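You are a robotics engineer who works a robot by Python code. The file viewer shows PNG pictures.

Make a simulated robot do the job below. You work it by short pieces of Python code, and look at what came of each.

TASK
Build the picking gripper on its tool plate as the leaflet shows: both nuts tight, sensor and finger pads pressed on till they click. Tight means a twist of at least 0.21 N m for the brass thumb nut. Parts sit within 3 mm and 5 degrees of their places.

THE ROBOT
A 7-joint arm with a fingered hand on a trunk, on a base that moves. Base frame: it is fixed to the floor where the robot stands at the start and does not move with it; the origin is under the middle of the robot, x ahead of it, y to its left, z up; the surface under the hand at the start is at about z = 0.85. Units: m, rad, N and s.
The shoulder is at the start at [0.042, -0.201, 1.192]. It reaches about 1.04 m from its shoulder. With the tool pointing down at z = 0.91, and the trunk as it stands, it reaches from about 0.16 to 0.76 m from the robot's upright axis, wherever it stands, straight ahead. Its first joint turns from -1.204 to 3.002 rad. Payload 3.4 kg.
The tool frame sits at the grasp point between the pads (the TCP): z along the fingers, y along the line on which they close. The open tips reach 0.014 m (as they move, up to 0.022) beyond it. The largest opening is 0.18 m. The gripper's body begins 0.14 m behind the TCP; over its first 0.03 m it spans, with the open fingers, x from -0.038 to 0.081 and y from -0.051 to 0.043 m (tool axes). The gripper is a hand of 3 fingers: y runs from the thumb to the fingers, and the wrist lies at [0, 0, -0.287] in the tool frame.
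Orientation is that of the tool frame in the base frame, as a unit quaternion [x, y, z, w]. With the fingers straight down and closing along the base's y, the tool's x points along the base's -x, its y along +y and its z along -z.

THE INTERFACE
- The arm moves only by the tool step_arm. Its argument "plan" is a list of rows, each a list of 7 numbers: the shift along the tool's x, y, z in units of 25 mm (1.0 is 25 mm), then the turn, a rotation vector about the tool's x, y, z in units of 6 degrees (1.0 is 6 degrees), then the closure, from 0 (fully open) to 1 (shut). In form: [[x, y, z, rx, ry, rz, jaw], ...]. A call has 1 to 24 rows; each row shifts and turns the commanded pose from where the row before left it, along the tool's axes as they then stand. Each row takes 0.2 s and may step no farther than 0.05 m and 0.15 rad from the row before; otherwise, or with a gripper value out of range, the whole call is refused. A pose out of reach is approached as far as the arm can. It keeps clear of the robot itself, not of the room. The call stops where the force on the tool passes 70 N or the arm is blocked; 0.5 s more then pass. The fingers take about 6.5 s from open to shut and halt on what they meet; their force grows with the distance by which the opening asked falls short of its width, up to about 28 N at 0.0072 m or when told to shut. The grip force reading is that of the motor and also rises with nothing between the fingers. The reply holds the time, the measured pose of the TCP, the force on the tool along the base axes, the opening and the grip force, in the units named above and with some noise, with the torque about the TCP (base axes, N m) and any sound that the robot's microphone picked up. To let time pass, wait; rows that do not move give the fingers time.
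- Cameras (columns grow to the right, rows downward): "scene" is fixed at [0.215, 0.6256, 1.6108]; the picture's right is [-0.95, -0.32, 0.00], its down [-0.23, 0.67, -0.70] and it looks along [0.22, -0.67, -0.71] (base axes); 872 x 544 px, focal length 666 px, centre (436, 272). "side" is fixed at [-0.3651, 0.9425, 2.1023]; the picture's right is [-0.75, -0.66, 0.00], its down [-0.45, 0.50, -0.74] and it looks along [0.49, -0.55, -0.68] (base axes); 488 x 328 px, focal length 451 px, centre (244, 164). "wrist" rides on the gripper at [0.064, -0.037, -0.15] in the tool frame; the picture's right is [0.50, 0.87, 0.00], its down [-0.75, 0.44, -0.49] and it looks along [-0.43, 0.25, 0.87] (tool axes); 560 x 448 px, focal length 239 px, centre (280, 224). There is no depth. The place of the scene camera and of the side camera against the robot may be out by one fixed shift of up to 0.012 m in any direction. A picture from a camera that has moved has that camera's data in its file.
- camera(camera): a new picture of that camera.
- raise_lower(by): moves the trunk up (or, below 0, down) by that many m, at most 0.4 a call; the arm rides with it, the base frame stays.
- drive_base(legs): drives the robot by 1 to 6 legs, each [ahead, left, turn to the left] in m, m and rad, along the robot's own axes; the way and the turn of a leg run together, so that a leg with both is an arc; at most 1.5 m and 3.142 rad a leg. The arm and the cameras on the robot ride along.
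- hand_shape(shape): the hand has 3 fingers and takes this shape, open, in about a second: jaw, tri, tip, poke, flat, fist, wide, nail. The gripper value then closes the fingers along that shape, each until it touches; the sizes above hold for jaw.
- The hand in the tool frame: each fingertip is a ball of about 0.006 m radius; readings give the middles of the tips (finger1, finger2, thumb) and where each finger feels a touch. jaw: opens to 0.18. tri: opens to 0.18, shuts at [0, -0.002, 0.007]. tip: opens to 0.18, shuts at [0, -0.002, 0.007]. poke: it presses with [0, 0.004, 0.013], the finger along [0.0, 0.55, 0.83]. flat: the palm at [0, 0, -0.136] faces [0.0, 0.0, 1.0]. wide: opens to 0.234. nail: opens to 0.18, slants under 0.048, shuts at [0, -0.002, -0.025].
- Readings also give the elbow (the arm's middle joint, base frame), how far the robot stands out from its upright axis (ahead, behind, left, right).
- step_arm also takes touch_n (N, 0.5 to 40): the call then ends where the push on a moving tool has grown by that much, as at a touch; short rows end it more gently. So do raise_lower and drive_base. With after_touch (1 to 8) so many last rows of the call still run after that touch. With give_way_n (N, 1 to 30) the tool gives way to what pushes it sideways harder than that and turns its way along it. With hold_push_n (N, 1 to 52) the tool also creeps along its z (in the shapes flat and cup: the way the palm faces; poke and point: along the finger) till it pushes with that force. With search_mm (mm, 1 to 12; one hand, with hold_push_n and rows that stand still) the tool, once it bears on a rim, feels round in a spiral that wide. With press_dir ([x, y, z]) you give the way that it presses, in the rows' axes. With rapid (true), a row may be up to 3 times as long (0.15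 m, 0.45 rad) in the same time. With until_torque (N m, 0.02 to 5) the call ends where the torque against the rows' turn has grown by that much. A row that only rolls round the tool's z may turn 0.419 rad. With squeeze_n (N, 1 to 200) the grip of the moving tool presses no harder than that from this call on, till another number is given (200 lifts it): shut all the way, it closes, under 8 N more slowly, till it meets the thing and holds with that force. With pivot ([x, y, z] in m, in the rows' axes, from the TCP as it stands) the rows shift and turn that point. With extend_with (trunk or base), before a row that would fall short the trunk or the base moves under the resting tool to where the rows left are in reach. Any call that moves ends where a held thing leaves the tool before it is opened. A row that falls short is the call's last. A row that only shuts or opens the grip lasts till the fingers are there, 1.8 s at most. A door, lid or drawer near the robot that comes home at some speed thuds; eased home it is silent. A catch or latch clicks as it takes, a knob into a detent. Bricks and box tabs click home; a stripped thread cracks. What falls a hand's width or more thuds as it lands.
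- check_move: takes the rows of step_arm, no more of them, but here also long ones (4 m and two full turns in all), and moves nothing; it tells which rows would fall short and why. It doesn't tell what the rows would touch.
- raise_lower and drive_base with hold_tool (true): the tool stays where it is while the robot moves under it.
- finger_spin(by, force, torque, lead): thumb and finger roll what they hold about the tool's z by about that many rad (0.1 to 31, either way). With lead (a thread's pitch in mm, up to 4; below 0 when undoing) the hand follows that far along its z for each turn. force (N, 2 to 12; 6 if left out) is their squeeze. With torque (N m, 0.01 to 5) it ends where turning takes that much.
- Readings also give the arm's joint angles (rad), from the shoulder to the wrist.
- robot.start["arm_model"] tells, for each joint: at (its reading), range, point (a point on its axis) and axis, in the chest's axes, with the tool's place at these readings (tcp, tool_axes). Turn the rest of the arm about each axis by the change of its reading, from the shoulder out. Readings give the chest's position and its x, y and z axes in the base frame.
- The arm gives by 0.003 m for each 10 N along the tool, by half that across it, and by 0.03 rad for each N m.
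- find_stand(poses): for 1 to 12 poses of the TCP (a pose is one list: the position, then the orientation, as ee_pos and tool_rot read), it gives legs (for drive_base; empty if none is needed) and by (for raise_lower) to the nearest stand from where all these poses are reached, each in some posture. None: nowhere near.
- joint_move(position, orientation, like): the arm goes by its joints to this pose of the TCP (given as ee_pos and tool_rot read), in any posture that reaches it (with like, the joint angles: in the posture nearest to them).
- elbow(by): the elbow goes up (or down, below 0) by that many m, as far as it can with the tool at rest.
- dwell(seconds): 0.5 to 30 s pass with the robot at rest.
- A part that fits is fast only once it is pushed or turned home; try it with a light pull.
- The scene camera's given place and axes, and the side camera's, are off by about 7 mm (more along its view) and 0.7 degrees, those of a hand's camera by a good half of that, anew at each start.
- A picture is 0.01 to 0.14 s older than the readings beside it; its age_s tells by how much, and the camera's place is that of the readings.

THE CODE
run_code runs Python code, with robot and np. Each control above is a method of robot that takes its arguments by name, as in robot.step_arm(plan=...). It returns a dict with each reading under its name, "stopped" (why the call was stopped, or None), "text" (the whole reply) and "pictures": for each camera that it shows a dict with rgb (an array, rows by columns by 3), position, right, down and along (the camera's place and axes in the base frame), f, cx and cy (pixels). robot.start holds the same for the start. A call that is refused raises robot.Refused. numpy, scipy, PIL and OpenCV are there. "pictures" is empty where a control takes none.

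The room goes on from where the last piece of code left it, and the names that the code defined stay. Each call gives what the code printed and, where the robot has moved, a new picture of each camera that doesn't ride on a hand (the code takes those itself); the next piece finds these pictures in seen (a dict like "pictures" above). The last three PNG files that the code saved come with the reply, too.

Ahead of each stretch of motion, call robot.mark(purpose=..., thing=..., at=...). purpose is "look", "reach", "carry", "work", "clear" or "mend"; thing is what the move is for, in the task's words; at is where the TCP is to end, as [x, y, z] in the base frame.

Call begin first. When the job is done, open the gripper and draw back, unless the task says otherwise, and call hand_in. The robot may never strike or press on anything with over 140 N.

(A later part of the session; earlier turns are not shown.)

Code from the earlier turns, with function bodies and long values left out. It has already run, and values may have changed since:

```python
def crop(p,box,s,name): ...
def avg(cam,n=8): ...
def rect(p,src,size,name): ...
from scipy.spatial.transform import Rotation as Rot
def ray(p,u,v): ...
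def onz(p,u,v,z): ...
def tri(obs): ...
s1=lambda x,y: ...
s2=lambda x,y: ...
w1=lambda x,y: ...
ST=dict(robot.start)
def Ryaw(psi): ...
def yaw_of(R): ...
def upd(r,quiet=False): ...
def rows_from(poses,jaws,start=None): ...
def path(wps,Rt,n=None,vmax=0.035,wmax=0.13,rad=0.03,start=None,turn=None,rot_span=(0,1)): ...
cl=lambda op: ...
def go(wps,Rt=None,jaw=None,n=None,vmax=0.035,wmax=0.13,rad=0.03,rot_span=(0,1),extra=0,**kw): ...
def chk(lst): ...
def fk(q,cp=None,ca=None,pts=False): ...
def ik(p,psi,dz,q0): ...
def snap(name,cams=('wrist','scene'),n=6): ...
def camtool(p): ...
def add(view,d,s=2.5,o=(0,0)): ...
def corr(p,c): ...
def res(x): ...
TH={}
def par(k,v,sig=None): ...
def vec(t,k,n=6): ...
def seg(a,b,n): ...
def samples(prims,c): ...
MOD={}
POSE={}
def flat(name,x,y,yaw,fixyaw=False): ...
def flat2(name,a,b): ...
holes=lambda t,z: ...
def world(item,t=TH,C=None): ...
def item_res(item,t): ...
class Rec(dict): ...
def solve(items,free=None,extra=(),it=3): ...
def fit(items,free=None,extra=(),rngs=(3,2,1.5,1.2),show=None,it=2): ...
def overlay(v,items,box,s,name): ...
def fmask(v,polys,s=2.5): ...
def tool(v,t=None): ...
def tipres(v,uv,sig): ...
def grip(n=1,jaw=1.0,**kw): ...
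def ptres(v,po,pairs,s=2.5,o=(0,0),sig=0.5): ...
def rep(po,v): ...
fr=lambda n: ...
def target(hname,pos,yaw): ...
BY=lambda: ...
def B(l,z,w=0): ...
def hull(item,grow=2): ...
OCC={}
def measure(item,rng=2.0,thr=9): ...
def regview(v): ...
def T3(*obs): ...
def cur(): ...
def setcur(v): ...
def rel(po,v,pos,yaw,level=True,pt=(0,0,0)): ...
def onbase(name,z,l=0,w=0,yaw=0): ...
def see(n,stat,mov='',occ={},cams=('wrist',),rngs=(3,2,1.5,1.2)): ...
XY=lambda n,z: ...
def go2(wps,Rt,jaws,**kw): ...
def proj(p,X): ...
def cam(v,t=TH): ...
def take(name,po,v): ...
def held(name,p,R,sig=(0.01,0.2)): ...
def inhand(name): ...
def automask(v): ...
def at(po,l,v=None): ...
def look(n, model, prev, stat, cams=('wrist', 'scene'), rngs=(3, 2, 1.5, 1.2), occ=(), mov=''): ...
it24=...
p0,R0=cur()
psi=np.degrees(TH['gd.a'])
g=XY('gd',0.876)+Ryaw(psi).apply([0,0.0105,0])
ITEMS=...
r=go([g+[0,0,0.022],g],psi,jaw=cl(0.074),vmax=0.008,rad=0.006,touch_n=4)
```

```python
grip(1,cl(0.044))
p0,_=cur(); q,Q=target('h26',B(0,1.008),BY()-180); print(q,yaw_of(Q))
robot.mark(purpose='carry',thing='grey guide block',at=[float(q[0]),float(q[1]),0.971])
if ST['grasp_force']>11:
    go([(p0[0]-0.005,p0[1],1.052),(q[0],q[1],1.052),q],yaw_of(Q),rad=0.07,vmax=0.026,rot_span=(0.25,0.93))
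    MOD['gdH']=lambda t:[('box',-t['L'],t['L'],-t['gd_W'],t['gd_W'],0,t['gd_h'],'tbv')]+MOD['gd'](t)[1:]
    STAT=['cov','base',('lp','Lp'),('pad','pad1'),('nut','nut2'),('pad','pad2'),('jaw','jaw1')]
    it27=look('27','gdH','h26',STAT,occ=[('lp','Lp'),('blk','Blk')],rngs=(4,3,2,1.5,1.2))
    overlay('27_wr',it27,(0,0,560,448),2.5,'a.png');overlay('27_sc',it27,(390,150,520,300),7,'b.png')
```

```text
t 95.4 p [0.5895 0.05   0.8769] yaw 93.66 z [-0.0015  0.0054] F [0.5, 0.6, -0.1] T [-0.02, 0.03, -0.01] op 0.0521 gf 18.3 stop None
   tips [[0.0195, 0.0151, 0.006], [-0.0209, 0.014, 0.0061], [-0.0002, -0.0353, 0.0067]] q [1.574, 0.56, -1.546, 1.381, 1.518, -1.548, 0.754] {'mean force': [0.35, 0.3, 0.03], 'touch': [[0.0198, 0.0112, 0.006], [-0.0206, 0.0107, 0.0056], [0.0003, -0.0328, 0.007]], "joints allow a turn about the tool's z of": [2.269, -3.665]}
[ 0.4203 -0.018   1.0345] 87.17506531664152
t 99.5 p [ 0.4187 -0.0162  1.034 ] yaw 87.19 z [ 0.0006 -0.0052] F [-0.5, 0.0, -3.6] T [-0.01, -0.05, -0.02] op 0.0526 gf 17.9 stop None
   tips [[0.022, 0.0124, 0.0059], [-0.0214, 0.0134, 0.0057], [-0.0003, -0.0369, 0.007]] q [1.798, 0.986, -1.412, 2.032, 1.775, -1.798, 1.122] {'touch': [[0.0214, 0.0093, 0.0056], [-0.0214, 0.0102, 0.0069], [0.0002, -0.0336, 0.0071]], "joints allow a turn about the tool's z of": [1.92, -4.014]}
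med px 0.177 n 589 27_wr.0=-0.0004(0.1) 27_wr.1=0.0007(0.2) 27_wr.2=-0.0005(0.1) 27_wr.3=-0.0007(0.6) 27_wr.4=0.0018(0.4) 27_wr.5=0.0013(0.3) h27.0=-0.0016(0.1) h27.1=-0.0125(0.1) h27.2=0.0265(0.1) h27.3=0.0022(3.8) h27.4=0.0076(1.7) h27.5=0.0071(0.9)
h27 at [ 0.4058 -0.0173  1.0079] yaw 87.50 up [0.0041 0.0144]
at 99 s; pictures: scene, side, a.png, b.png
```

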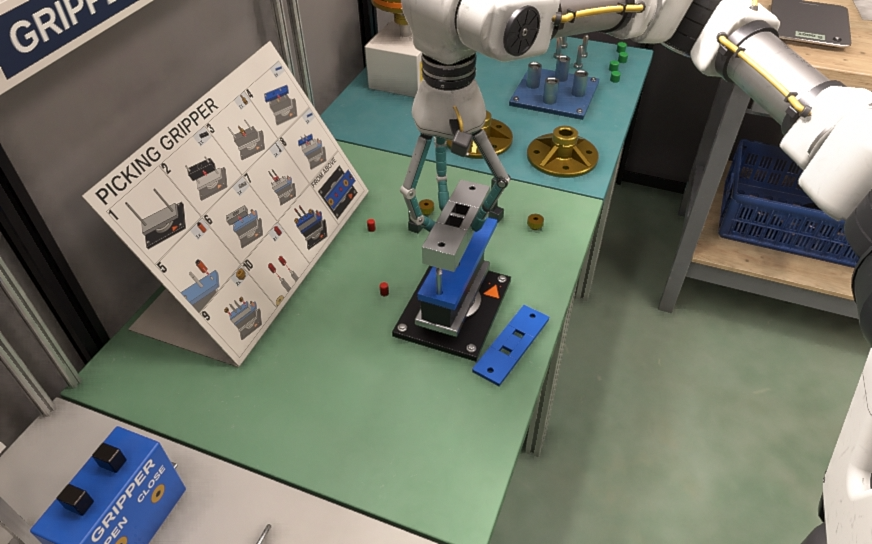

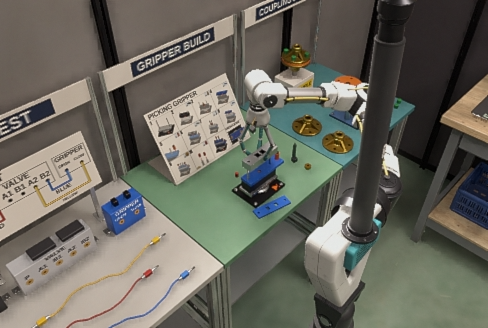

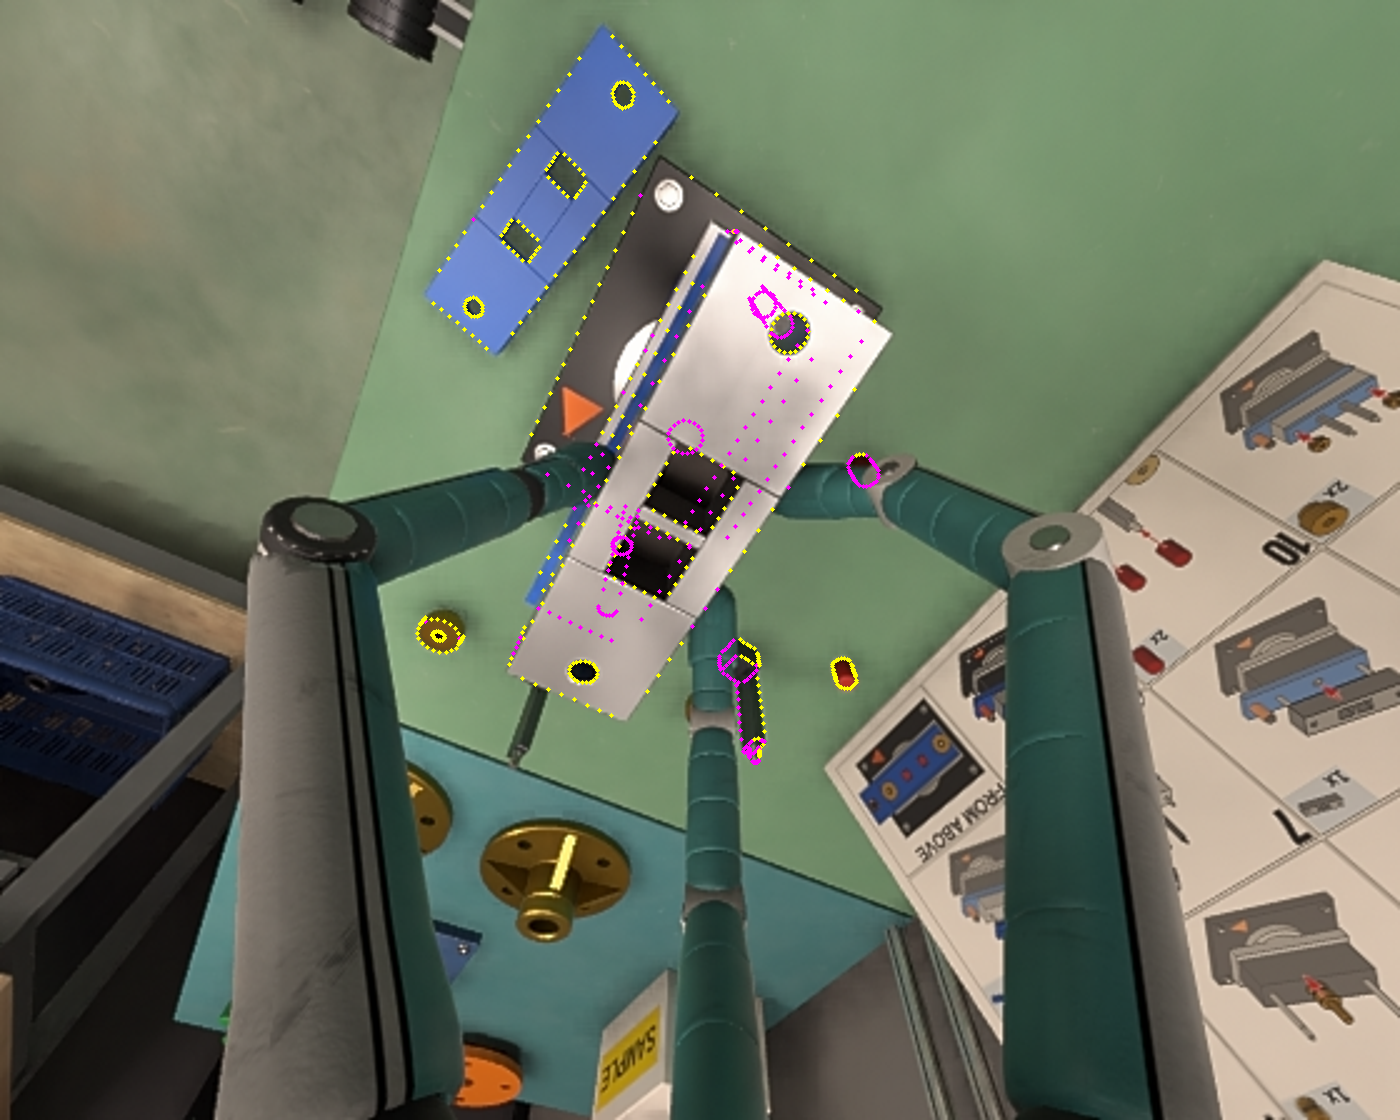

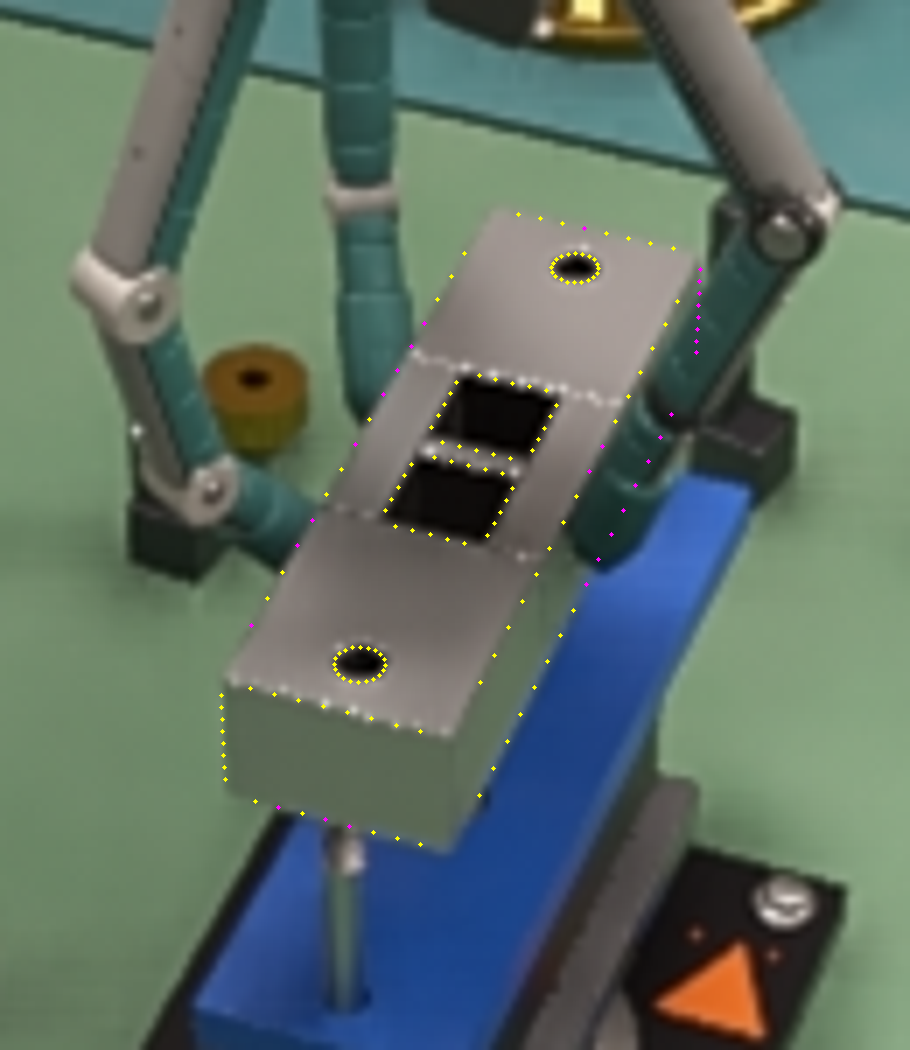

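```python
ITEMS+=it27
q,Q=rel('h27','27_wr',B(0,0.9995),BY()-180)
go([q],Q,vmax=0.004,n=3)
it28=look('28','gdH','h27',STAT,occ=[('lp','Lp'),('blk','Blk')]); print(B(0,1),BY())
p,R=POSE['h28'](TH,'28_wr')
if np.linalg.norm((p-B(0,1))[:2])<0.0015:
    q,Q=rel('h28','28_wr',B(0,0.997),BY()-180,level=False)
    r=go([q,q-[0,0,0.055]],Q,vmax=0.005,rad=0.001,touch_n=4)
    it29=look('29','gdH','h28',STAT,occ=[('lp','Lp'),('blk','Blk')])
    overlay('29_wr',it29,(0,0,560,448),2.5,'a.png');overlay('29_sc',it29,(380,190,530,370),6,'b.png')
```

```text
t 100.6 p [ 0.422  -0.0197  1.0252] yaw 86.69 z [0.0066 0.0073] F [-0.7, 0.1, -4.5] T [0.0, -0.02, -0.02] op 0.0532 gf 17.6 stop None
   tips [[0.022, 0.0124, 0.0059], [-0.0214, 0.0134, 0.0057], [0.0, -0.0384, 0.0068]] q [1.78, 0.997, -1.414, 2.028, 1.759, -1.775, 1.114] {'touch': [[0.0205, 0.0096, 0.0057], [-0.0217, 0.0093, 0.0064], [0.0003, -0.0353, 0.0069]], "joints allow a turn about the tool's z of": [1.92, -4.014]}
med px 0.181 n 580 28_wr.0=0.0005(0.1) 28_wr.1=0.0003(0.2) 28_wr.2=-0.0013(0.1) 28_wr.3=0.0007(0.6) 28_wr.4=0.0005(0.4) 28_wr.5=0.0009(0.3) h28.0=-0.0016(0.1) h28.1=-0.0124(0.2) h28.2=0.0263(0.2) h28.3=-0.0063(5.6) h28.4=-0.0003(1.8) h28.5=-0.0005(0.9)
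h28 at [ 0.4105 -0.0198  0.9998] yaw 86.94 up [-0.0063  0.0027]
[ 0.4097 -0.0189  1.    ] 267.06352501767947
t 102.8 p [ 0.4226 -0.0196  1.0047] yaw 86.67 z [0.0025 0.0088] F [-0.7, -0.7, -2.6] T [0.0, 0.01, -0.01] op 0.0486 gf 17.9 stop stopped in row 9: the force on the tool changed by as much as was asked; the commanded pose now lies on the row's line, as far along as the tool got
   tips [[0.011, 0.0133, 0.0037], [-0.0105, 0.013, 0.0039], [0.0002, -0.0377, 0.0074]] q [1.758, 1.005, -1.445, 2.04, 1.728, -1.737, 1.108] {'touch': [[0.0109, 0.009, 0.0039], [-0.0115, 0.01, 0.0042], [0.0005, -0.033, 0.0066]], "joints allow a turn about the tool's z of": [1.92, -4.014], 'stopped in row 9': "the force on the tool changed by as much as was asked; the commanded pose now lies on the row's line, as far along as the tool got"}
med px 0.176 n 538 29_wr.0=-0.0001(0.1) 29_wr.1=-0.0011(0.2) 29_wr.2=-0.0014(0.1) 29_wr.3=0.0013(0.6) 29_wr.4=0.0010(0.5) 29_wr.5=0.0005(0.3) h29.0=-0.0003(0.1) h29.1=-0.0122(0.1) h29.2=0.0266(0.1) h29.3=-0.0069(4.3) h29.4=-0.0742(1.7) h29.5=-0.0014(0.9)
h29 at [ 0.4106 -0.0185  0.9787] yaw 86.96 up [-0.0146 -0.0716]
at 103 s; pictures: scene, side, a.png, b.png
```

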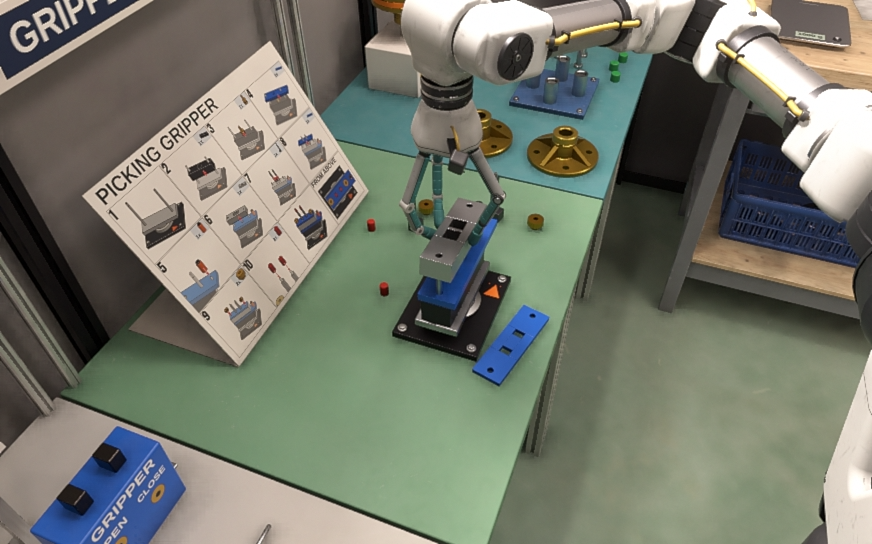

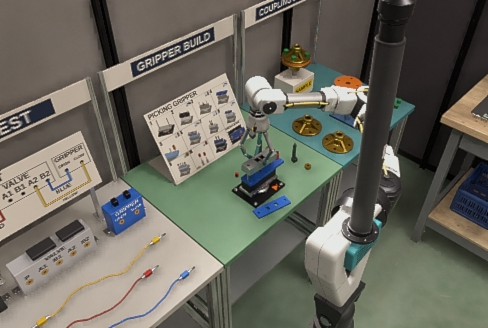

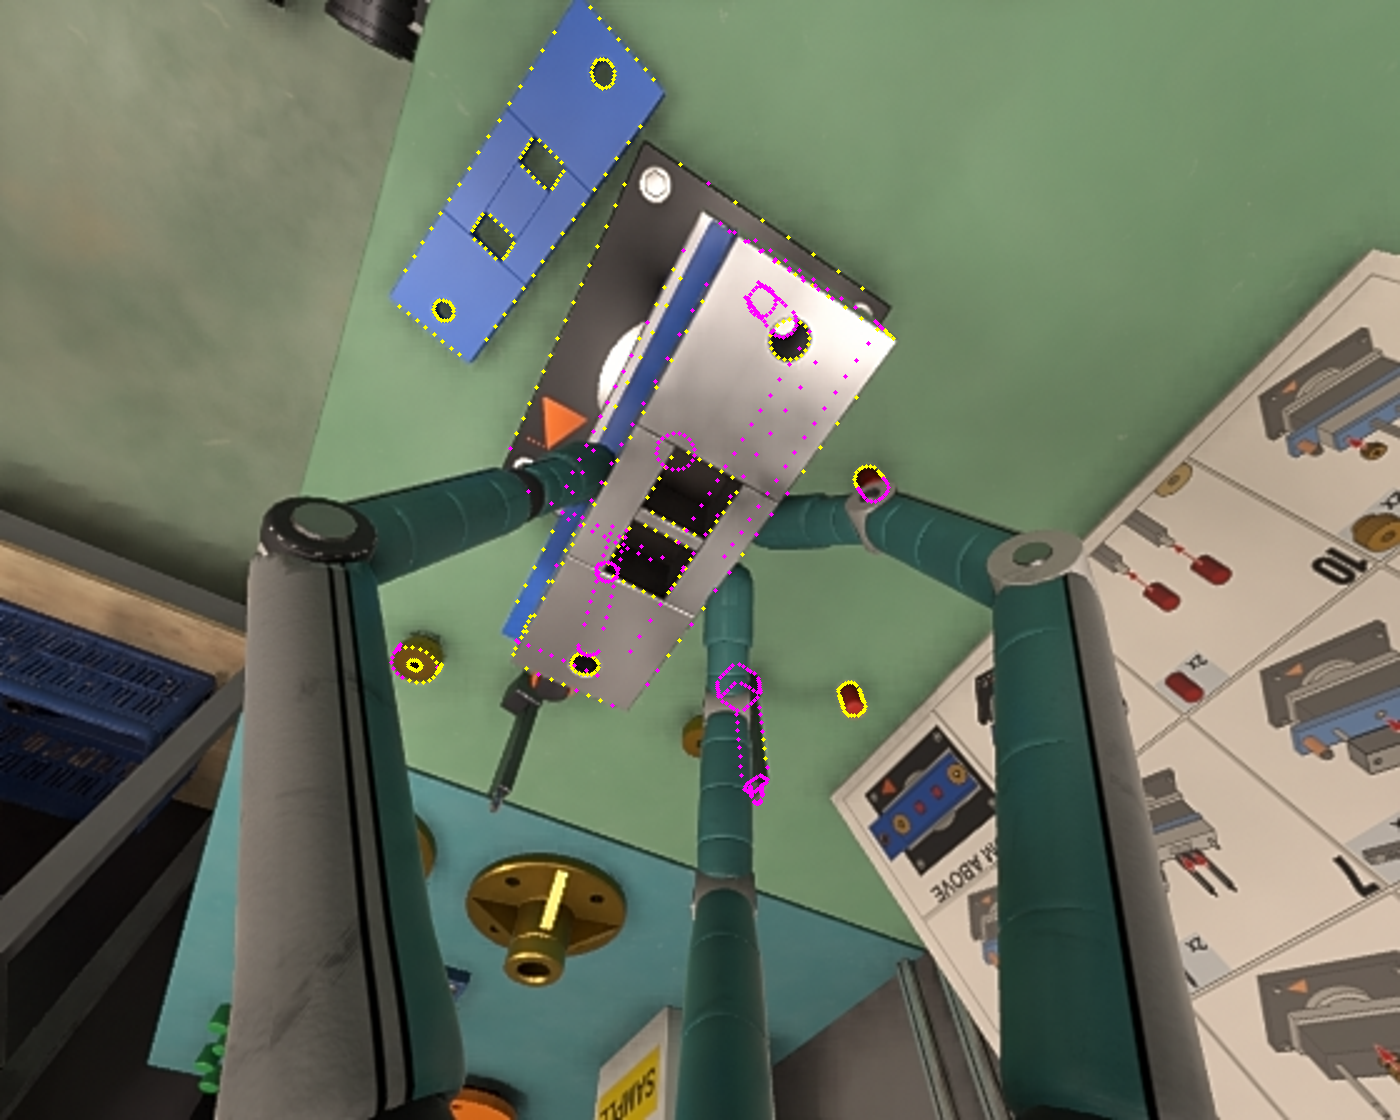

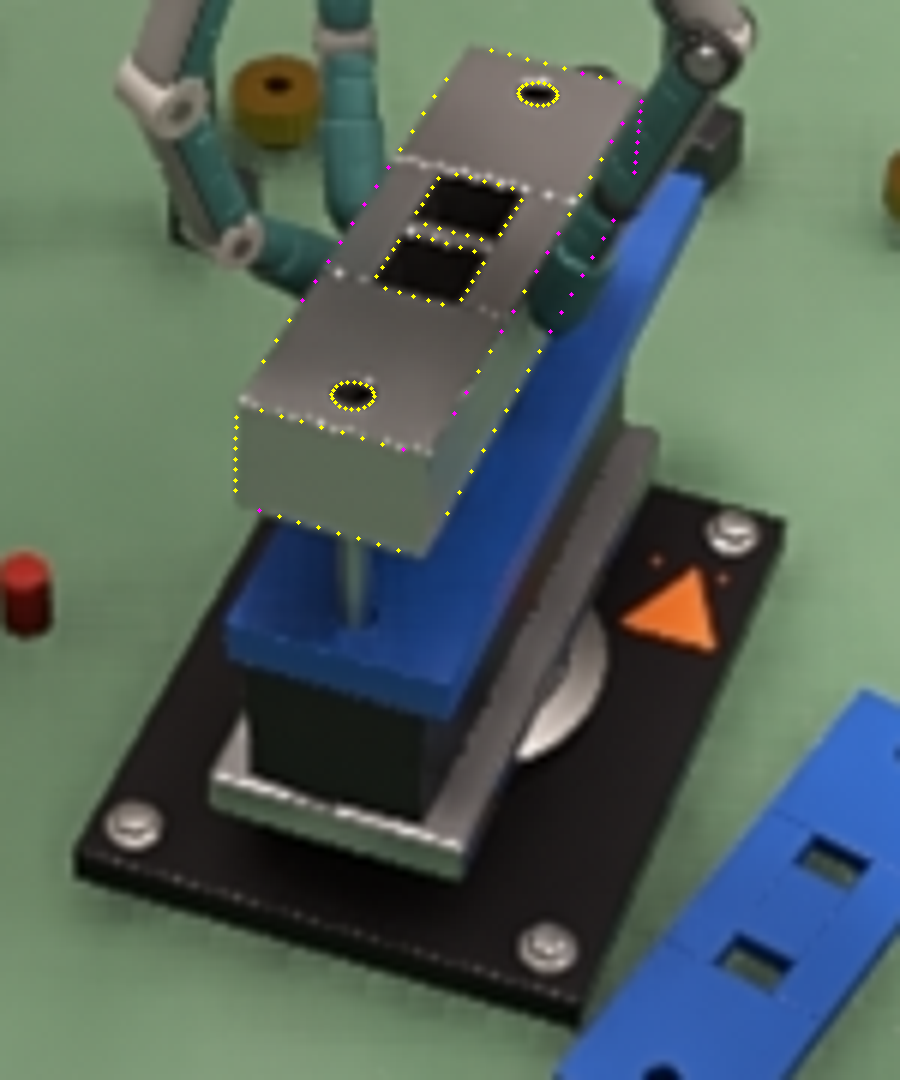

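```python
q,Q=rel('h29','29_wr',B(0,0.9785),BY()-180)
r=go([q],Q,wmax=0.02,touch_n=8)
it30=look('30','gdH','h29',STAT,occ=[('lp','Lp'),('blk','Blk')],rngs=(4,3,2,1.5,1.2))
p,R=POSE['h30'](TH,'30_wr')
if np.linalg.norm(R[:2,2])<0.035:
    q,Q=rel('h30','30_wr',B(0,0.975),BY()-180)
    r=go([q,q-[0,0,0.033]],Q,vmax=0.005,rad=0.001,touch_n=4.5,rot_span=(0,0.2))
    it31=look('31','gdH','h30',STAT,occ=[('lp','Lp'),('blk','Blk')],rngs=(4,3,2,1.5,1.2))
    overlay('31_wr',it31,(0,0,560,448),2.5,'a.png');overlay('31_sc',it31,(380,190,530,370),6,'b.png')
```

```text
t 104.7 p [ 0.4217 -0.0172  1.0046] yaw 86.92 z [-0.0109 -0.0594] F [-1.5, -3.6, -1.5] T [0.0, 0.01, 0.14] op 0.0472 gf 13.9 stop None
   tips [[0.0093, 0.0145, 0.0034], [-0.0107, 0.014, 0.0041], [0.0002, -0.0377, 0.0074]] q [1.768, 0.958, -1.464, 2.039, 1.712, -1.791, 1.145] {'touch': [[0.009, 0.0113, 0.0031], [-0.0111, 0.0101, 0.004], [0.0005, -0.0334, 0.0063]], "joints allow a turn about the tool's z of": [1.92, -4.014]}
med px 0.171 n 592 30_wr.0=-0.0002(0.1) 30_wr.1=-0.0003(0.2) 30_wr.2=-0.0006(0.1) 30_wr.3=-0.0016(0.6) 30_wr.4=0.0006(0.4) 30_wr.5=0.0008(0.3) h30.0=0.0001(0.1) h30.1=-0.0111(0.1) h30.2=0.0264(0.1) h30.3=-0.0017(3.0) h30.4=-0.0734(1.6) h30.5=-0.0133(0.8)
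h30 at [ 0.41   -0.0182  0.9788] yaw 86.29 up [-0.0064 -0.0746]
at 105 s; pictures: scene, side
```

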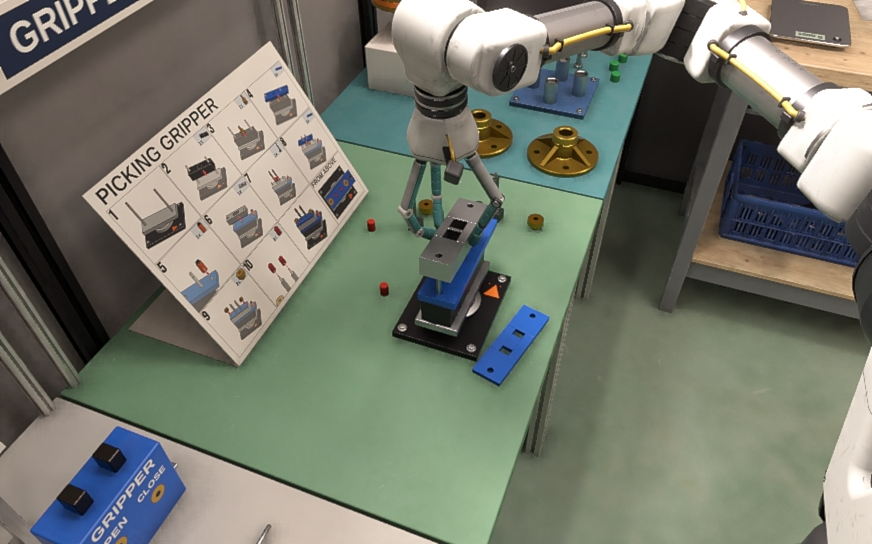

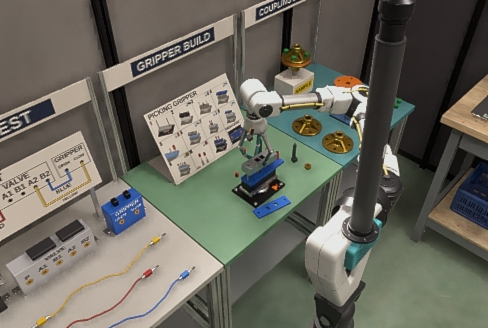

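```python
q,Q=rel('h30','30_wr',B(0,0.987),BY()-180); p0,_=cur()
robot.mark(purpose='mend',thing='grey guide block',at=q.tolist())
r=go([p0+[0,-0.0005,0.003],q],Q,wmax=0.025,vmax=0.002,rad=0.001,touch_n=10,rot_span=(0.2,1))
it31=look('31','gdH','h30',STAT,occ=[('lp','Lp'),('blk','Blk')],rngs=(4,3,2,1.5,1.2))
print([ (at('h31',[s*0.06,0,0],'31_wr')-B(-s*0.06,0)) for s in(1,-1)])
overlay('31_wr',it31,(260,80,380,180),10,'a.png');overlay('31_sc',it31,(380,190,530,370),6,'b.png')
```

```text
t 106.5 p [ 0.4218 -0.0153  1.0127] yaw 87.41 z [-0.0115 -0.133 ] F [0.3, -2.6, -3.5] T [0.0, 0.0, 0.03] op 0.0475 gf 14.6 stop None
   tips [[0.0093, 0.0145, 0.0034], [-0.0107, 0.014, 0.0041], [0.0002, -0.0377, 0.0074]] q [1.789, 0.913, -1.477, 2.039, 1.696, -1.847, 1.176] {'touch': [[0.0086, 0.0101, 0.004], [-0.0097, 0.0093, 0.0046], [-0.0002, -0.0339, 0.0072]], "joints allow a turn about the tool's z of": [1.745, -4.014]}
med px 0.189 n 611 31_wr.0=-0.0005(0.1) 31_wr.1=-0.0003(0.2) 31_wr.2=0.0005(0.1) 31_wr.3=0.0004(0.6) 31_wr.4=-0.0005(0.4) 31_wr.5=0.0016(0.3) h31.0=-0.0007(0.1) h31.1=-0.0100(0.1) h31.2=0.0270(0.2) h31.3=-0.0536(3.4) h31.4=0.0523(1.7) h31.5=-0.0000(0.8)
h31 at [ 0.4117 -0.0187  0.986 ] yaw 86.73 up [-0.0561  0.0518]
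[array([0.0024, 0.0001, 0.983 ]), array([0.0017, 0.0003, 0.9889])]
at 107 s; pictures: scene, side, a.png, b.png
```

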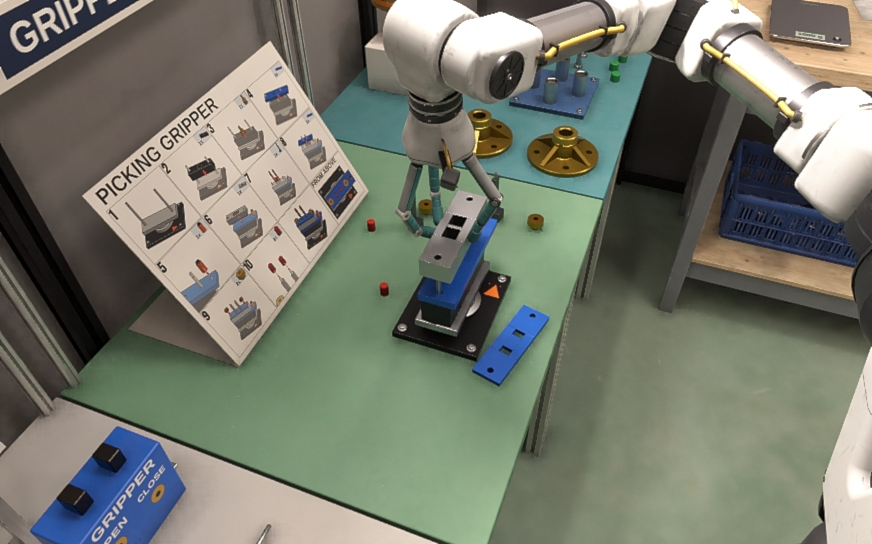

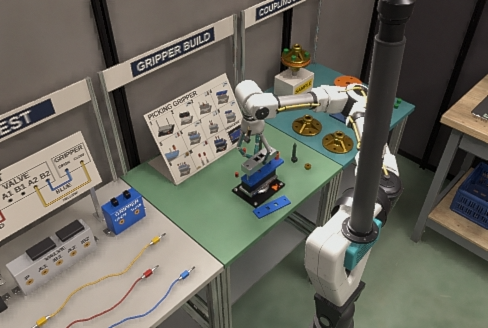

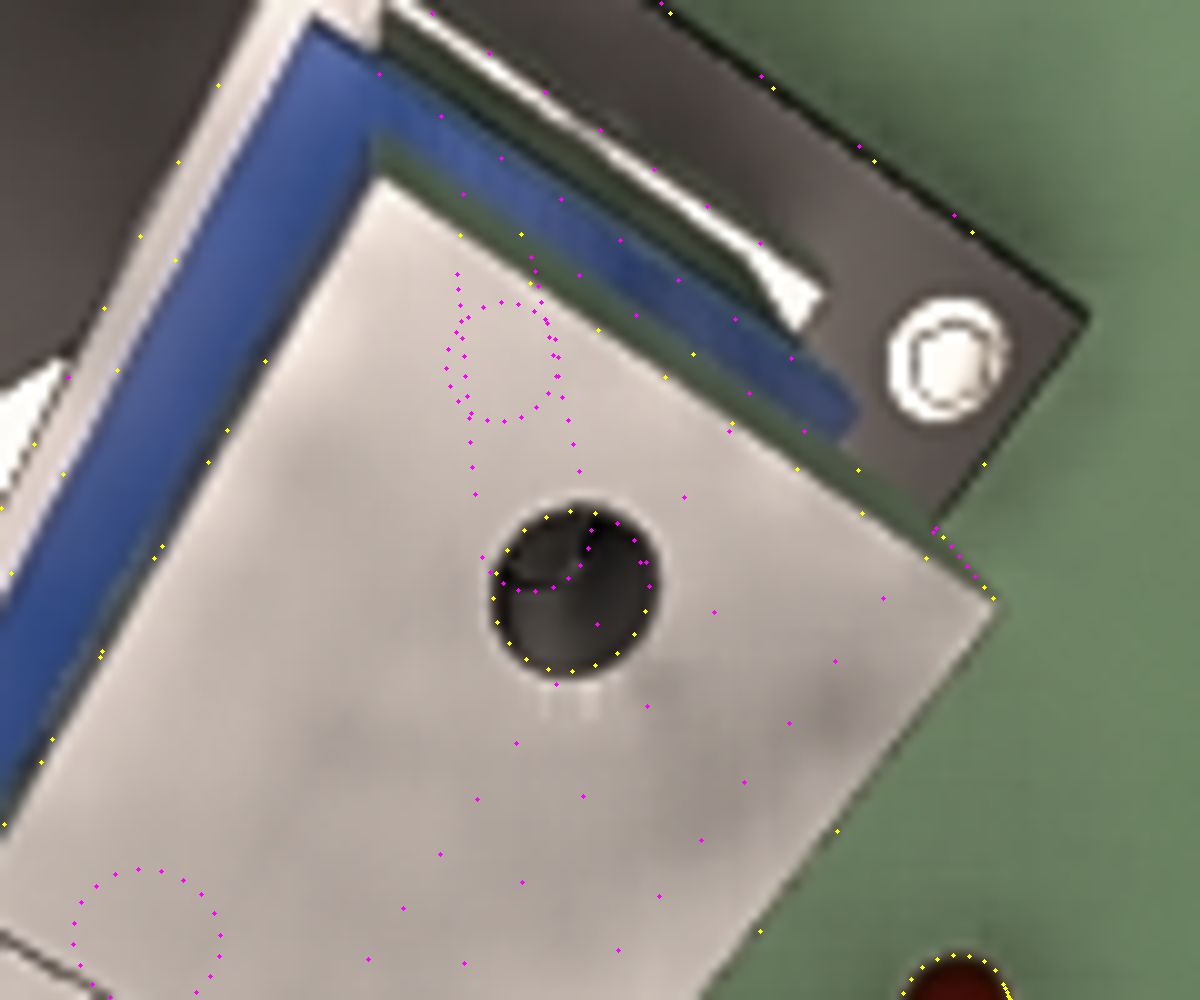

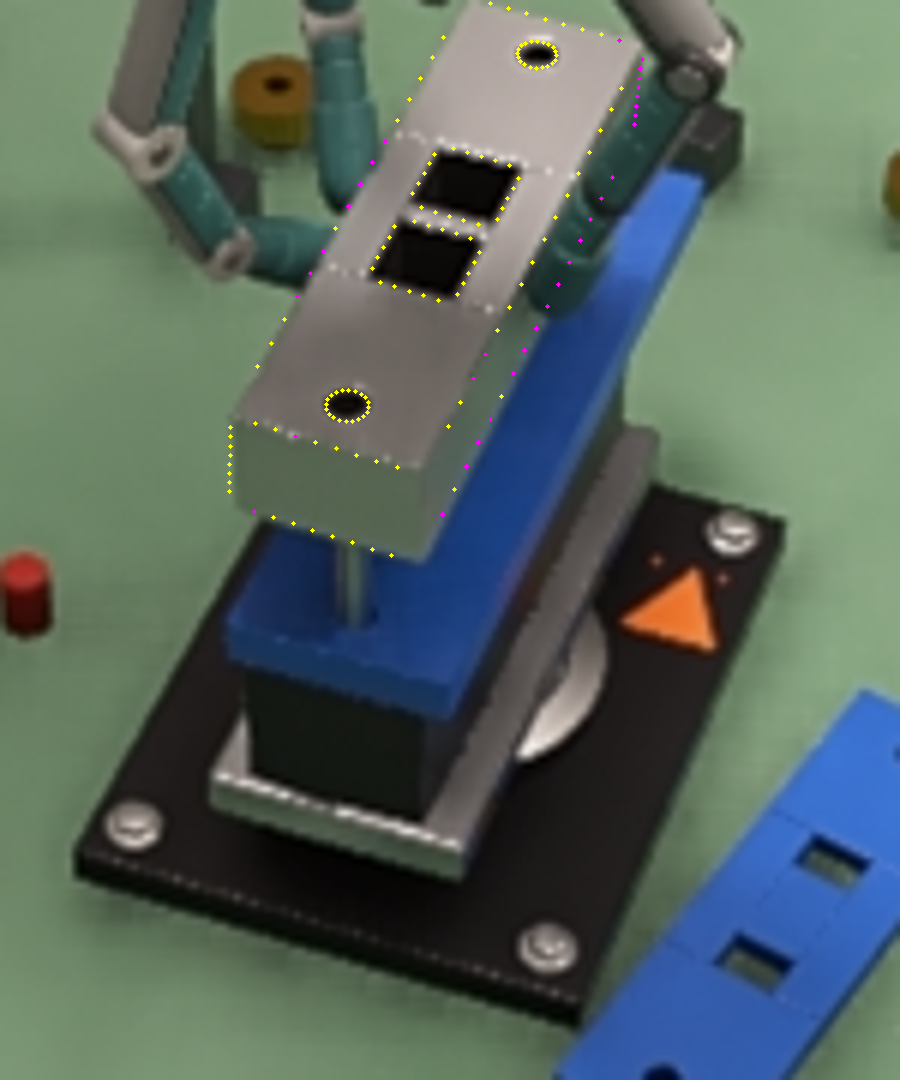

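```python
q,Q=rel('h31','31_wr',B(0,0.9885),BY()-180); p0,_=cur()
r=go([p0+[0,-0.0005,0.002],q],Q,wmax=0.025,vmax=0.002,rad=0.001,touch_n=10)
it32=look('32','gdH','h31',STAT,occ=[('lp','Lp'),('blk','Blk')],rngs=(4,3,2,1.5,1.2))
print([ (at('h32',[s*0.06,0,0],'32_wr')-B(-s*0.06,0)) for s in(1,-1)])
overlay('32_wr',it32,(170,70,400,310),5,'a.png');overlay('32_sc',it32,(380,170,530,350),6,'b.png')
```

```text
t 108.6 p [ 0.4206 -0.0173  1.0139] yaw 87.89 z [-0.0648 -0.0819] F [2.1, 0.3, -4.6] T [0.01, -0.11, -0.01] op 0.0474 gf 14.7 stop None
   tips [[0.0103, 0.0139, 0.0039], [-0.0107, 0.014, 0.0041], [0.0002, -0.0377, 0.0074]] q [1.782, 0.92, -1.457, 1.981, 1.756, -1.85, 1.122] {'touch': [[0.0106, 0.0101, 0.0046], [-0.0098, 0.0099, 0.004], [-0.0003, -0.0337, 0.0072]], "joints allow a turn about the tool's z of": [1.92, -4.014]}
med px 0.183 n 612 32_wr.0=0.0004(0.1) 32_wr.1=0.0010(0.2) 32_wr.2=-0.0007(0.1) 32_wr.3=0.0003(0.5) 32_wr.4=0.0017(0.4) 32_wr.5=0.0013(0.3) h32.0=-0.0016(0.1) h32.1=-0.0099(0.1) h32.2=0.0278(0.1) h32.3=0.0028(3.0) h32.4=0.0454(1.6) h32.5=0.0042(0.8)
h32 at [ 0.4102 -0.0207  0.9881] yaw 87.20 up [0.0023 0.0451]
[array([ 0.0004, -0.0019,  0.9854]), array([ 0.0007, -0.0018,  0.9908])]
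at 109 s; pictures: scene, side, a.png, b.png
```

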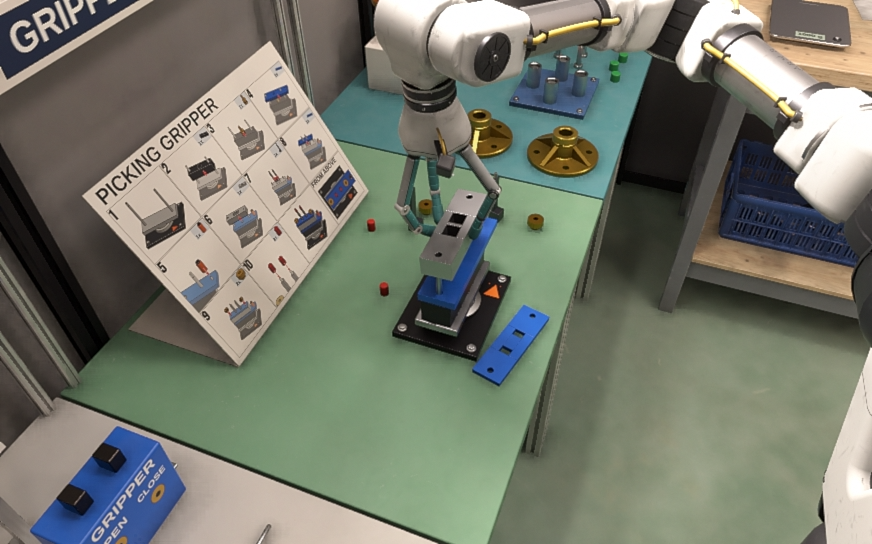

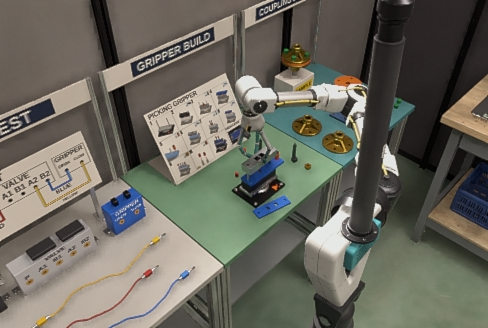

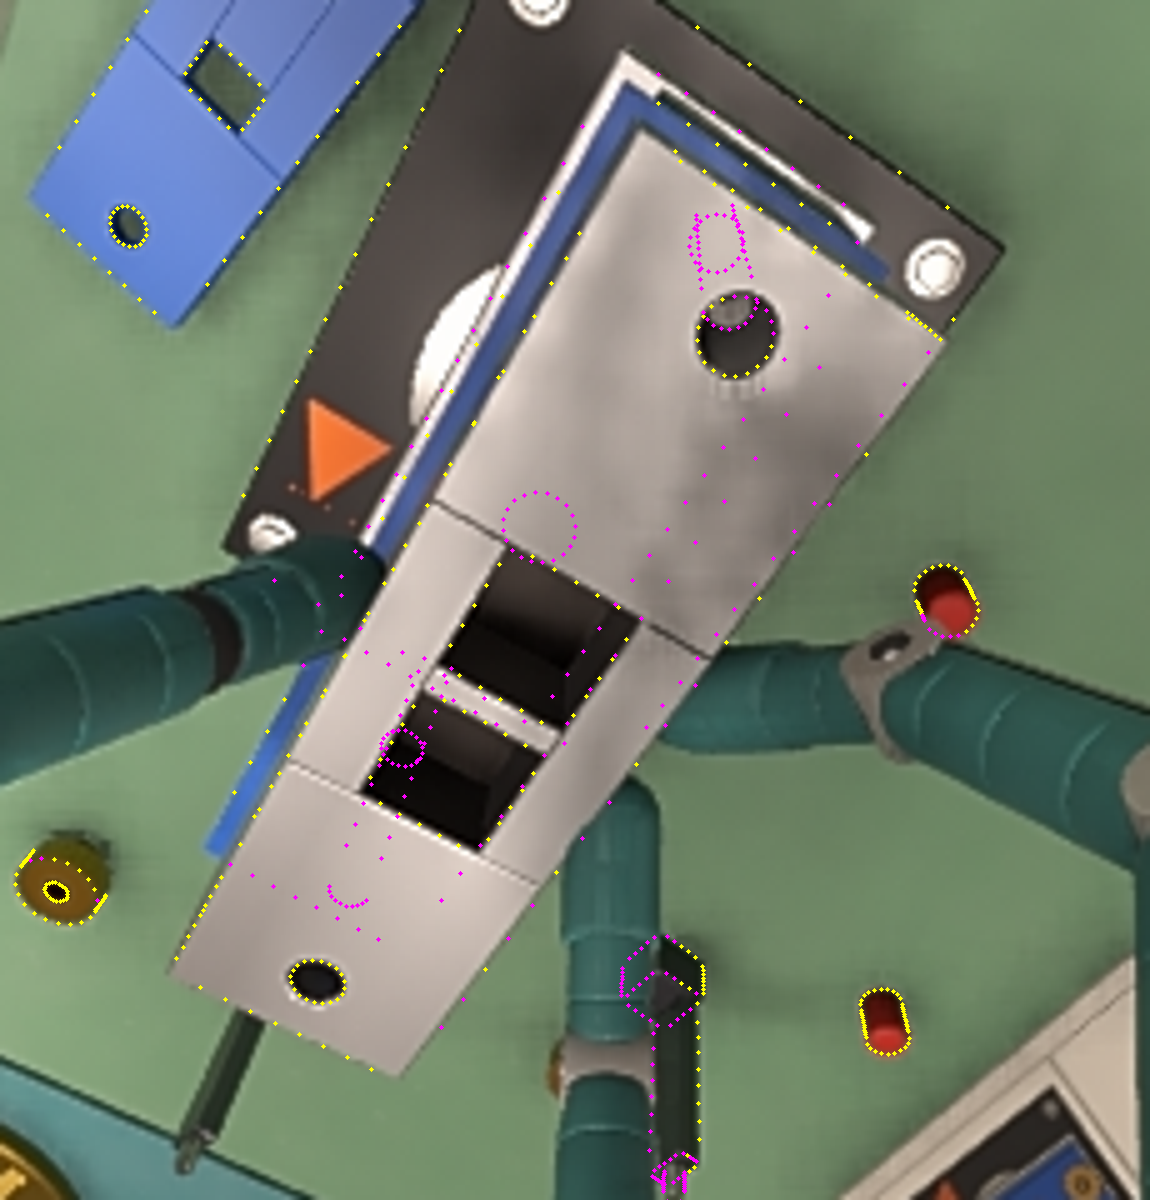

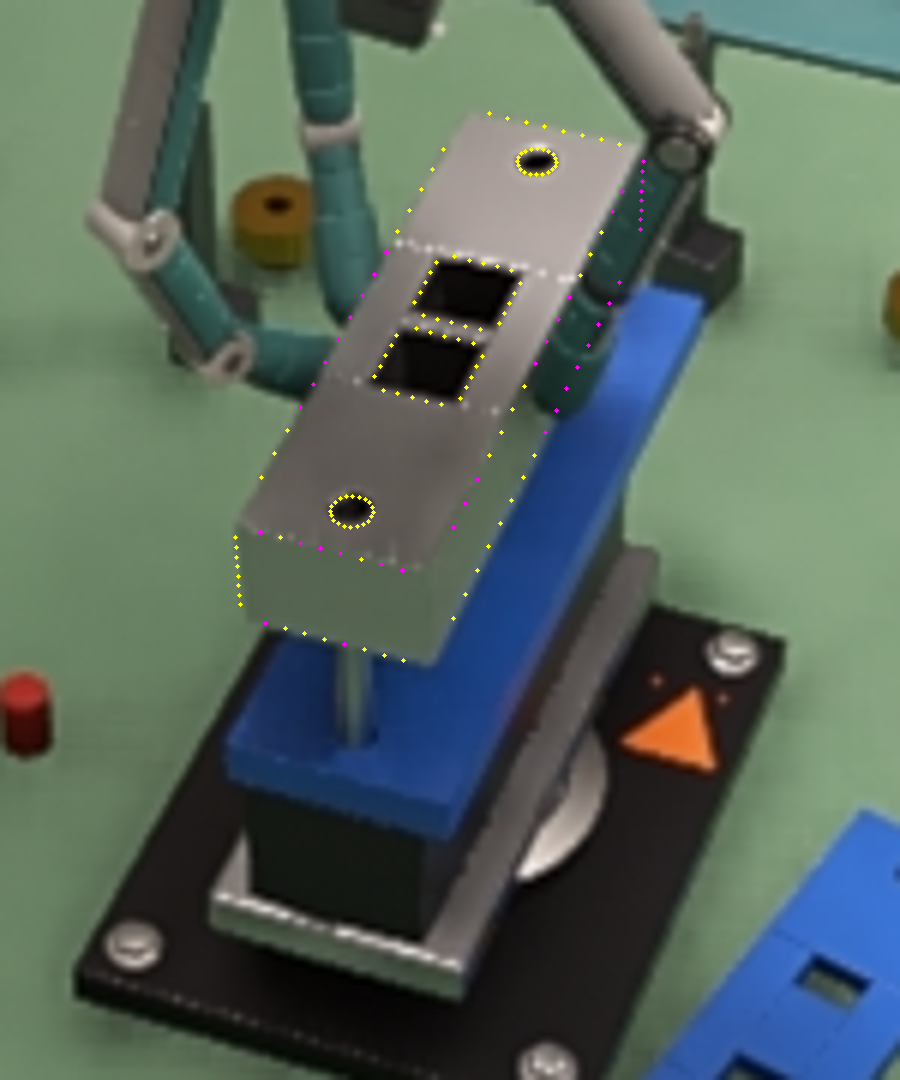

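```python
def refit(n,mw,ms,inits=((0,0),(0.05,0),(-0.05,0))):
    h='h'+n; p0,R0=inhand(h); best=None; it=[(n+'_wr',mw,h),(n+'_sc',ms,h)]; H=np.array([0,0,MOD[mw](TH)[0][6]])
    for a,b in inits:
        R=R0@Rot.from_rotvec([a,b,0]).as_matrix(); held(h,p0+R0@H-R@H,R)
        for g in(2,1.5,1.2,1.0):
            for x in it: measure(x,g,6)
            solve(it,fr(h),it=3)
        sc=sum(np.exp(-0.5*item_res(x,TH)**2).sum() for x in it); print(a,b,'score %.1f'%sc,end=' '); rep(h,n+'_wr')
        if best is None or sc>best[0]: best=(sc,inhand(h))
    held(h,*best[1]); return it
for n in('28','29','30','31','32'):
    it=refit(n,'gd','gdH'); print([ (at('h'+n,[s*0.06,0,0],n+'_wr')-B(-s*0.06,0)) for s in(1,-1)])
overlay('32_wr',it,(170,70,400,310),5,'a.png');overlay('32_sc',it,(405,180,505,300),10,'b.png')
```

```text
0 0 score 188.0 h28 at [ 0.4101 -0.0197  0.9998] yaw 86.76 up [0.0081 0.002 ]
0.05 0 score 188.2 h28 at [ 0.4101 -0.0198  0.9998] yaw 86.76 up [0.0081 0.002 ]
-0.05 0 score 187.9 h28 at [ 0.4101 -0.0198  0.9998] yaw 86.76 up [0.008  0.0021]
[array([ 0.0008, -0.0009,  0.9997]), array([ 0.0001, -0.0008,  1.    ])]
0 0 score 176.0 h29 at [ 0.4104 -0.0184  0.9788] yaw 86.92 up [-0.007  -0.0724]
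0.05 0 score 176.8 h29 at [ 0.4103 -0.0184  0.9788] yaw 86.92 up [-0.006  -0.0726]
-0.05 0 score 176.9 h29 at [ 0.4103 -0.0184  0.9788] yaw 86.93 up [-0.0056 -0.0725]
[array([0.0008, 0.0003, 0.9832]), array([0.0005, 0.0006, 0.9744])]
0 0 score 189.6 h30 at [ 0.4099 -0.0183  0.9787] yaw 86.31 up [-0.0032 -0.073 ]
0.05 0 score 190.0 h30 at [ 0.4099 -0.0183  0.9787] yaw 86.30 up [-0.003  -0.0729]
-0.05 0 score 189.6 h30 at [ 0.4099 -0.0183  0.9787] yaw 86.30 up [-0.0026 -0.073 ]
[array([0.001 , 0.0004, 0.9831]), array([-0.0005,  0.0008,  0.9743])]
0 0 score 189.6 h31 at [ 0.4095 -0.0185  0.9861] yaw 86.41 up [0.0196 0.0475]
0.05 0 score 190.2 h31 at [ 0.4095 -0.0185  0.9861] yaw 86.42 up [0.0198 0.0478]
-0.05 0 score 189.6 h31 at [ 0.4095 -0.0185  0.9861] yaw 86.41 up [0.02   0.0479]
[array([0.0005, 0.0003, 0.9831]), array([-0.0008,  0.0005,  0.989 ])]
0 0 score 182.9 h32 at [ 0.4084 -0.0201  0.9887] yaw 86.95 up [0.0651 0.0371]
0.05 0 score 183.5 h32 at [ 0.4084 -0.0201  0.9887] yaw 86.95 up [0.0653 0.0371]
-0.05 0 score 183.0 h32 at [ 0.4084 -0.0201  0.9887] yaw 86.95 up [0.0656 0.0371]
[array([-0.0012, -0.0013,  0.9862]), array([-0.0014, -0.0012,  0.9911])]
at 109 s; pictures: a.png, b.png
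```

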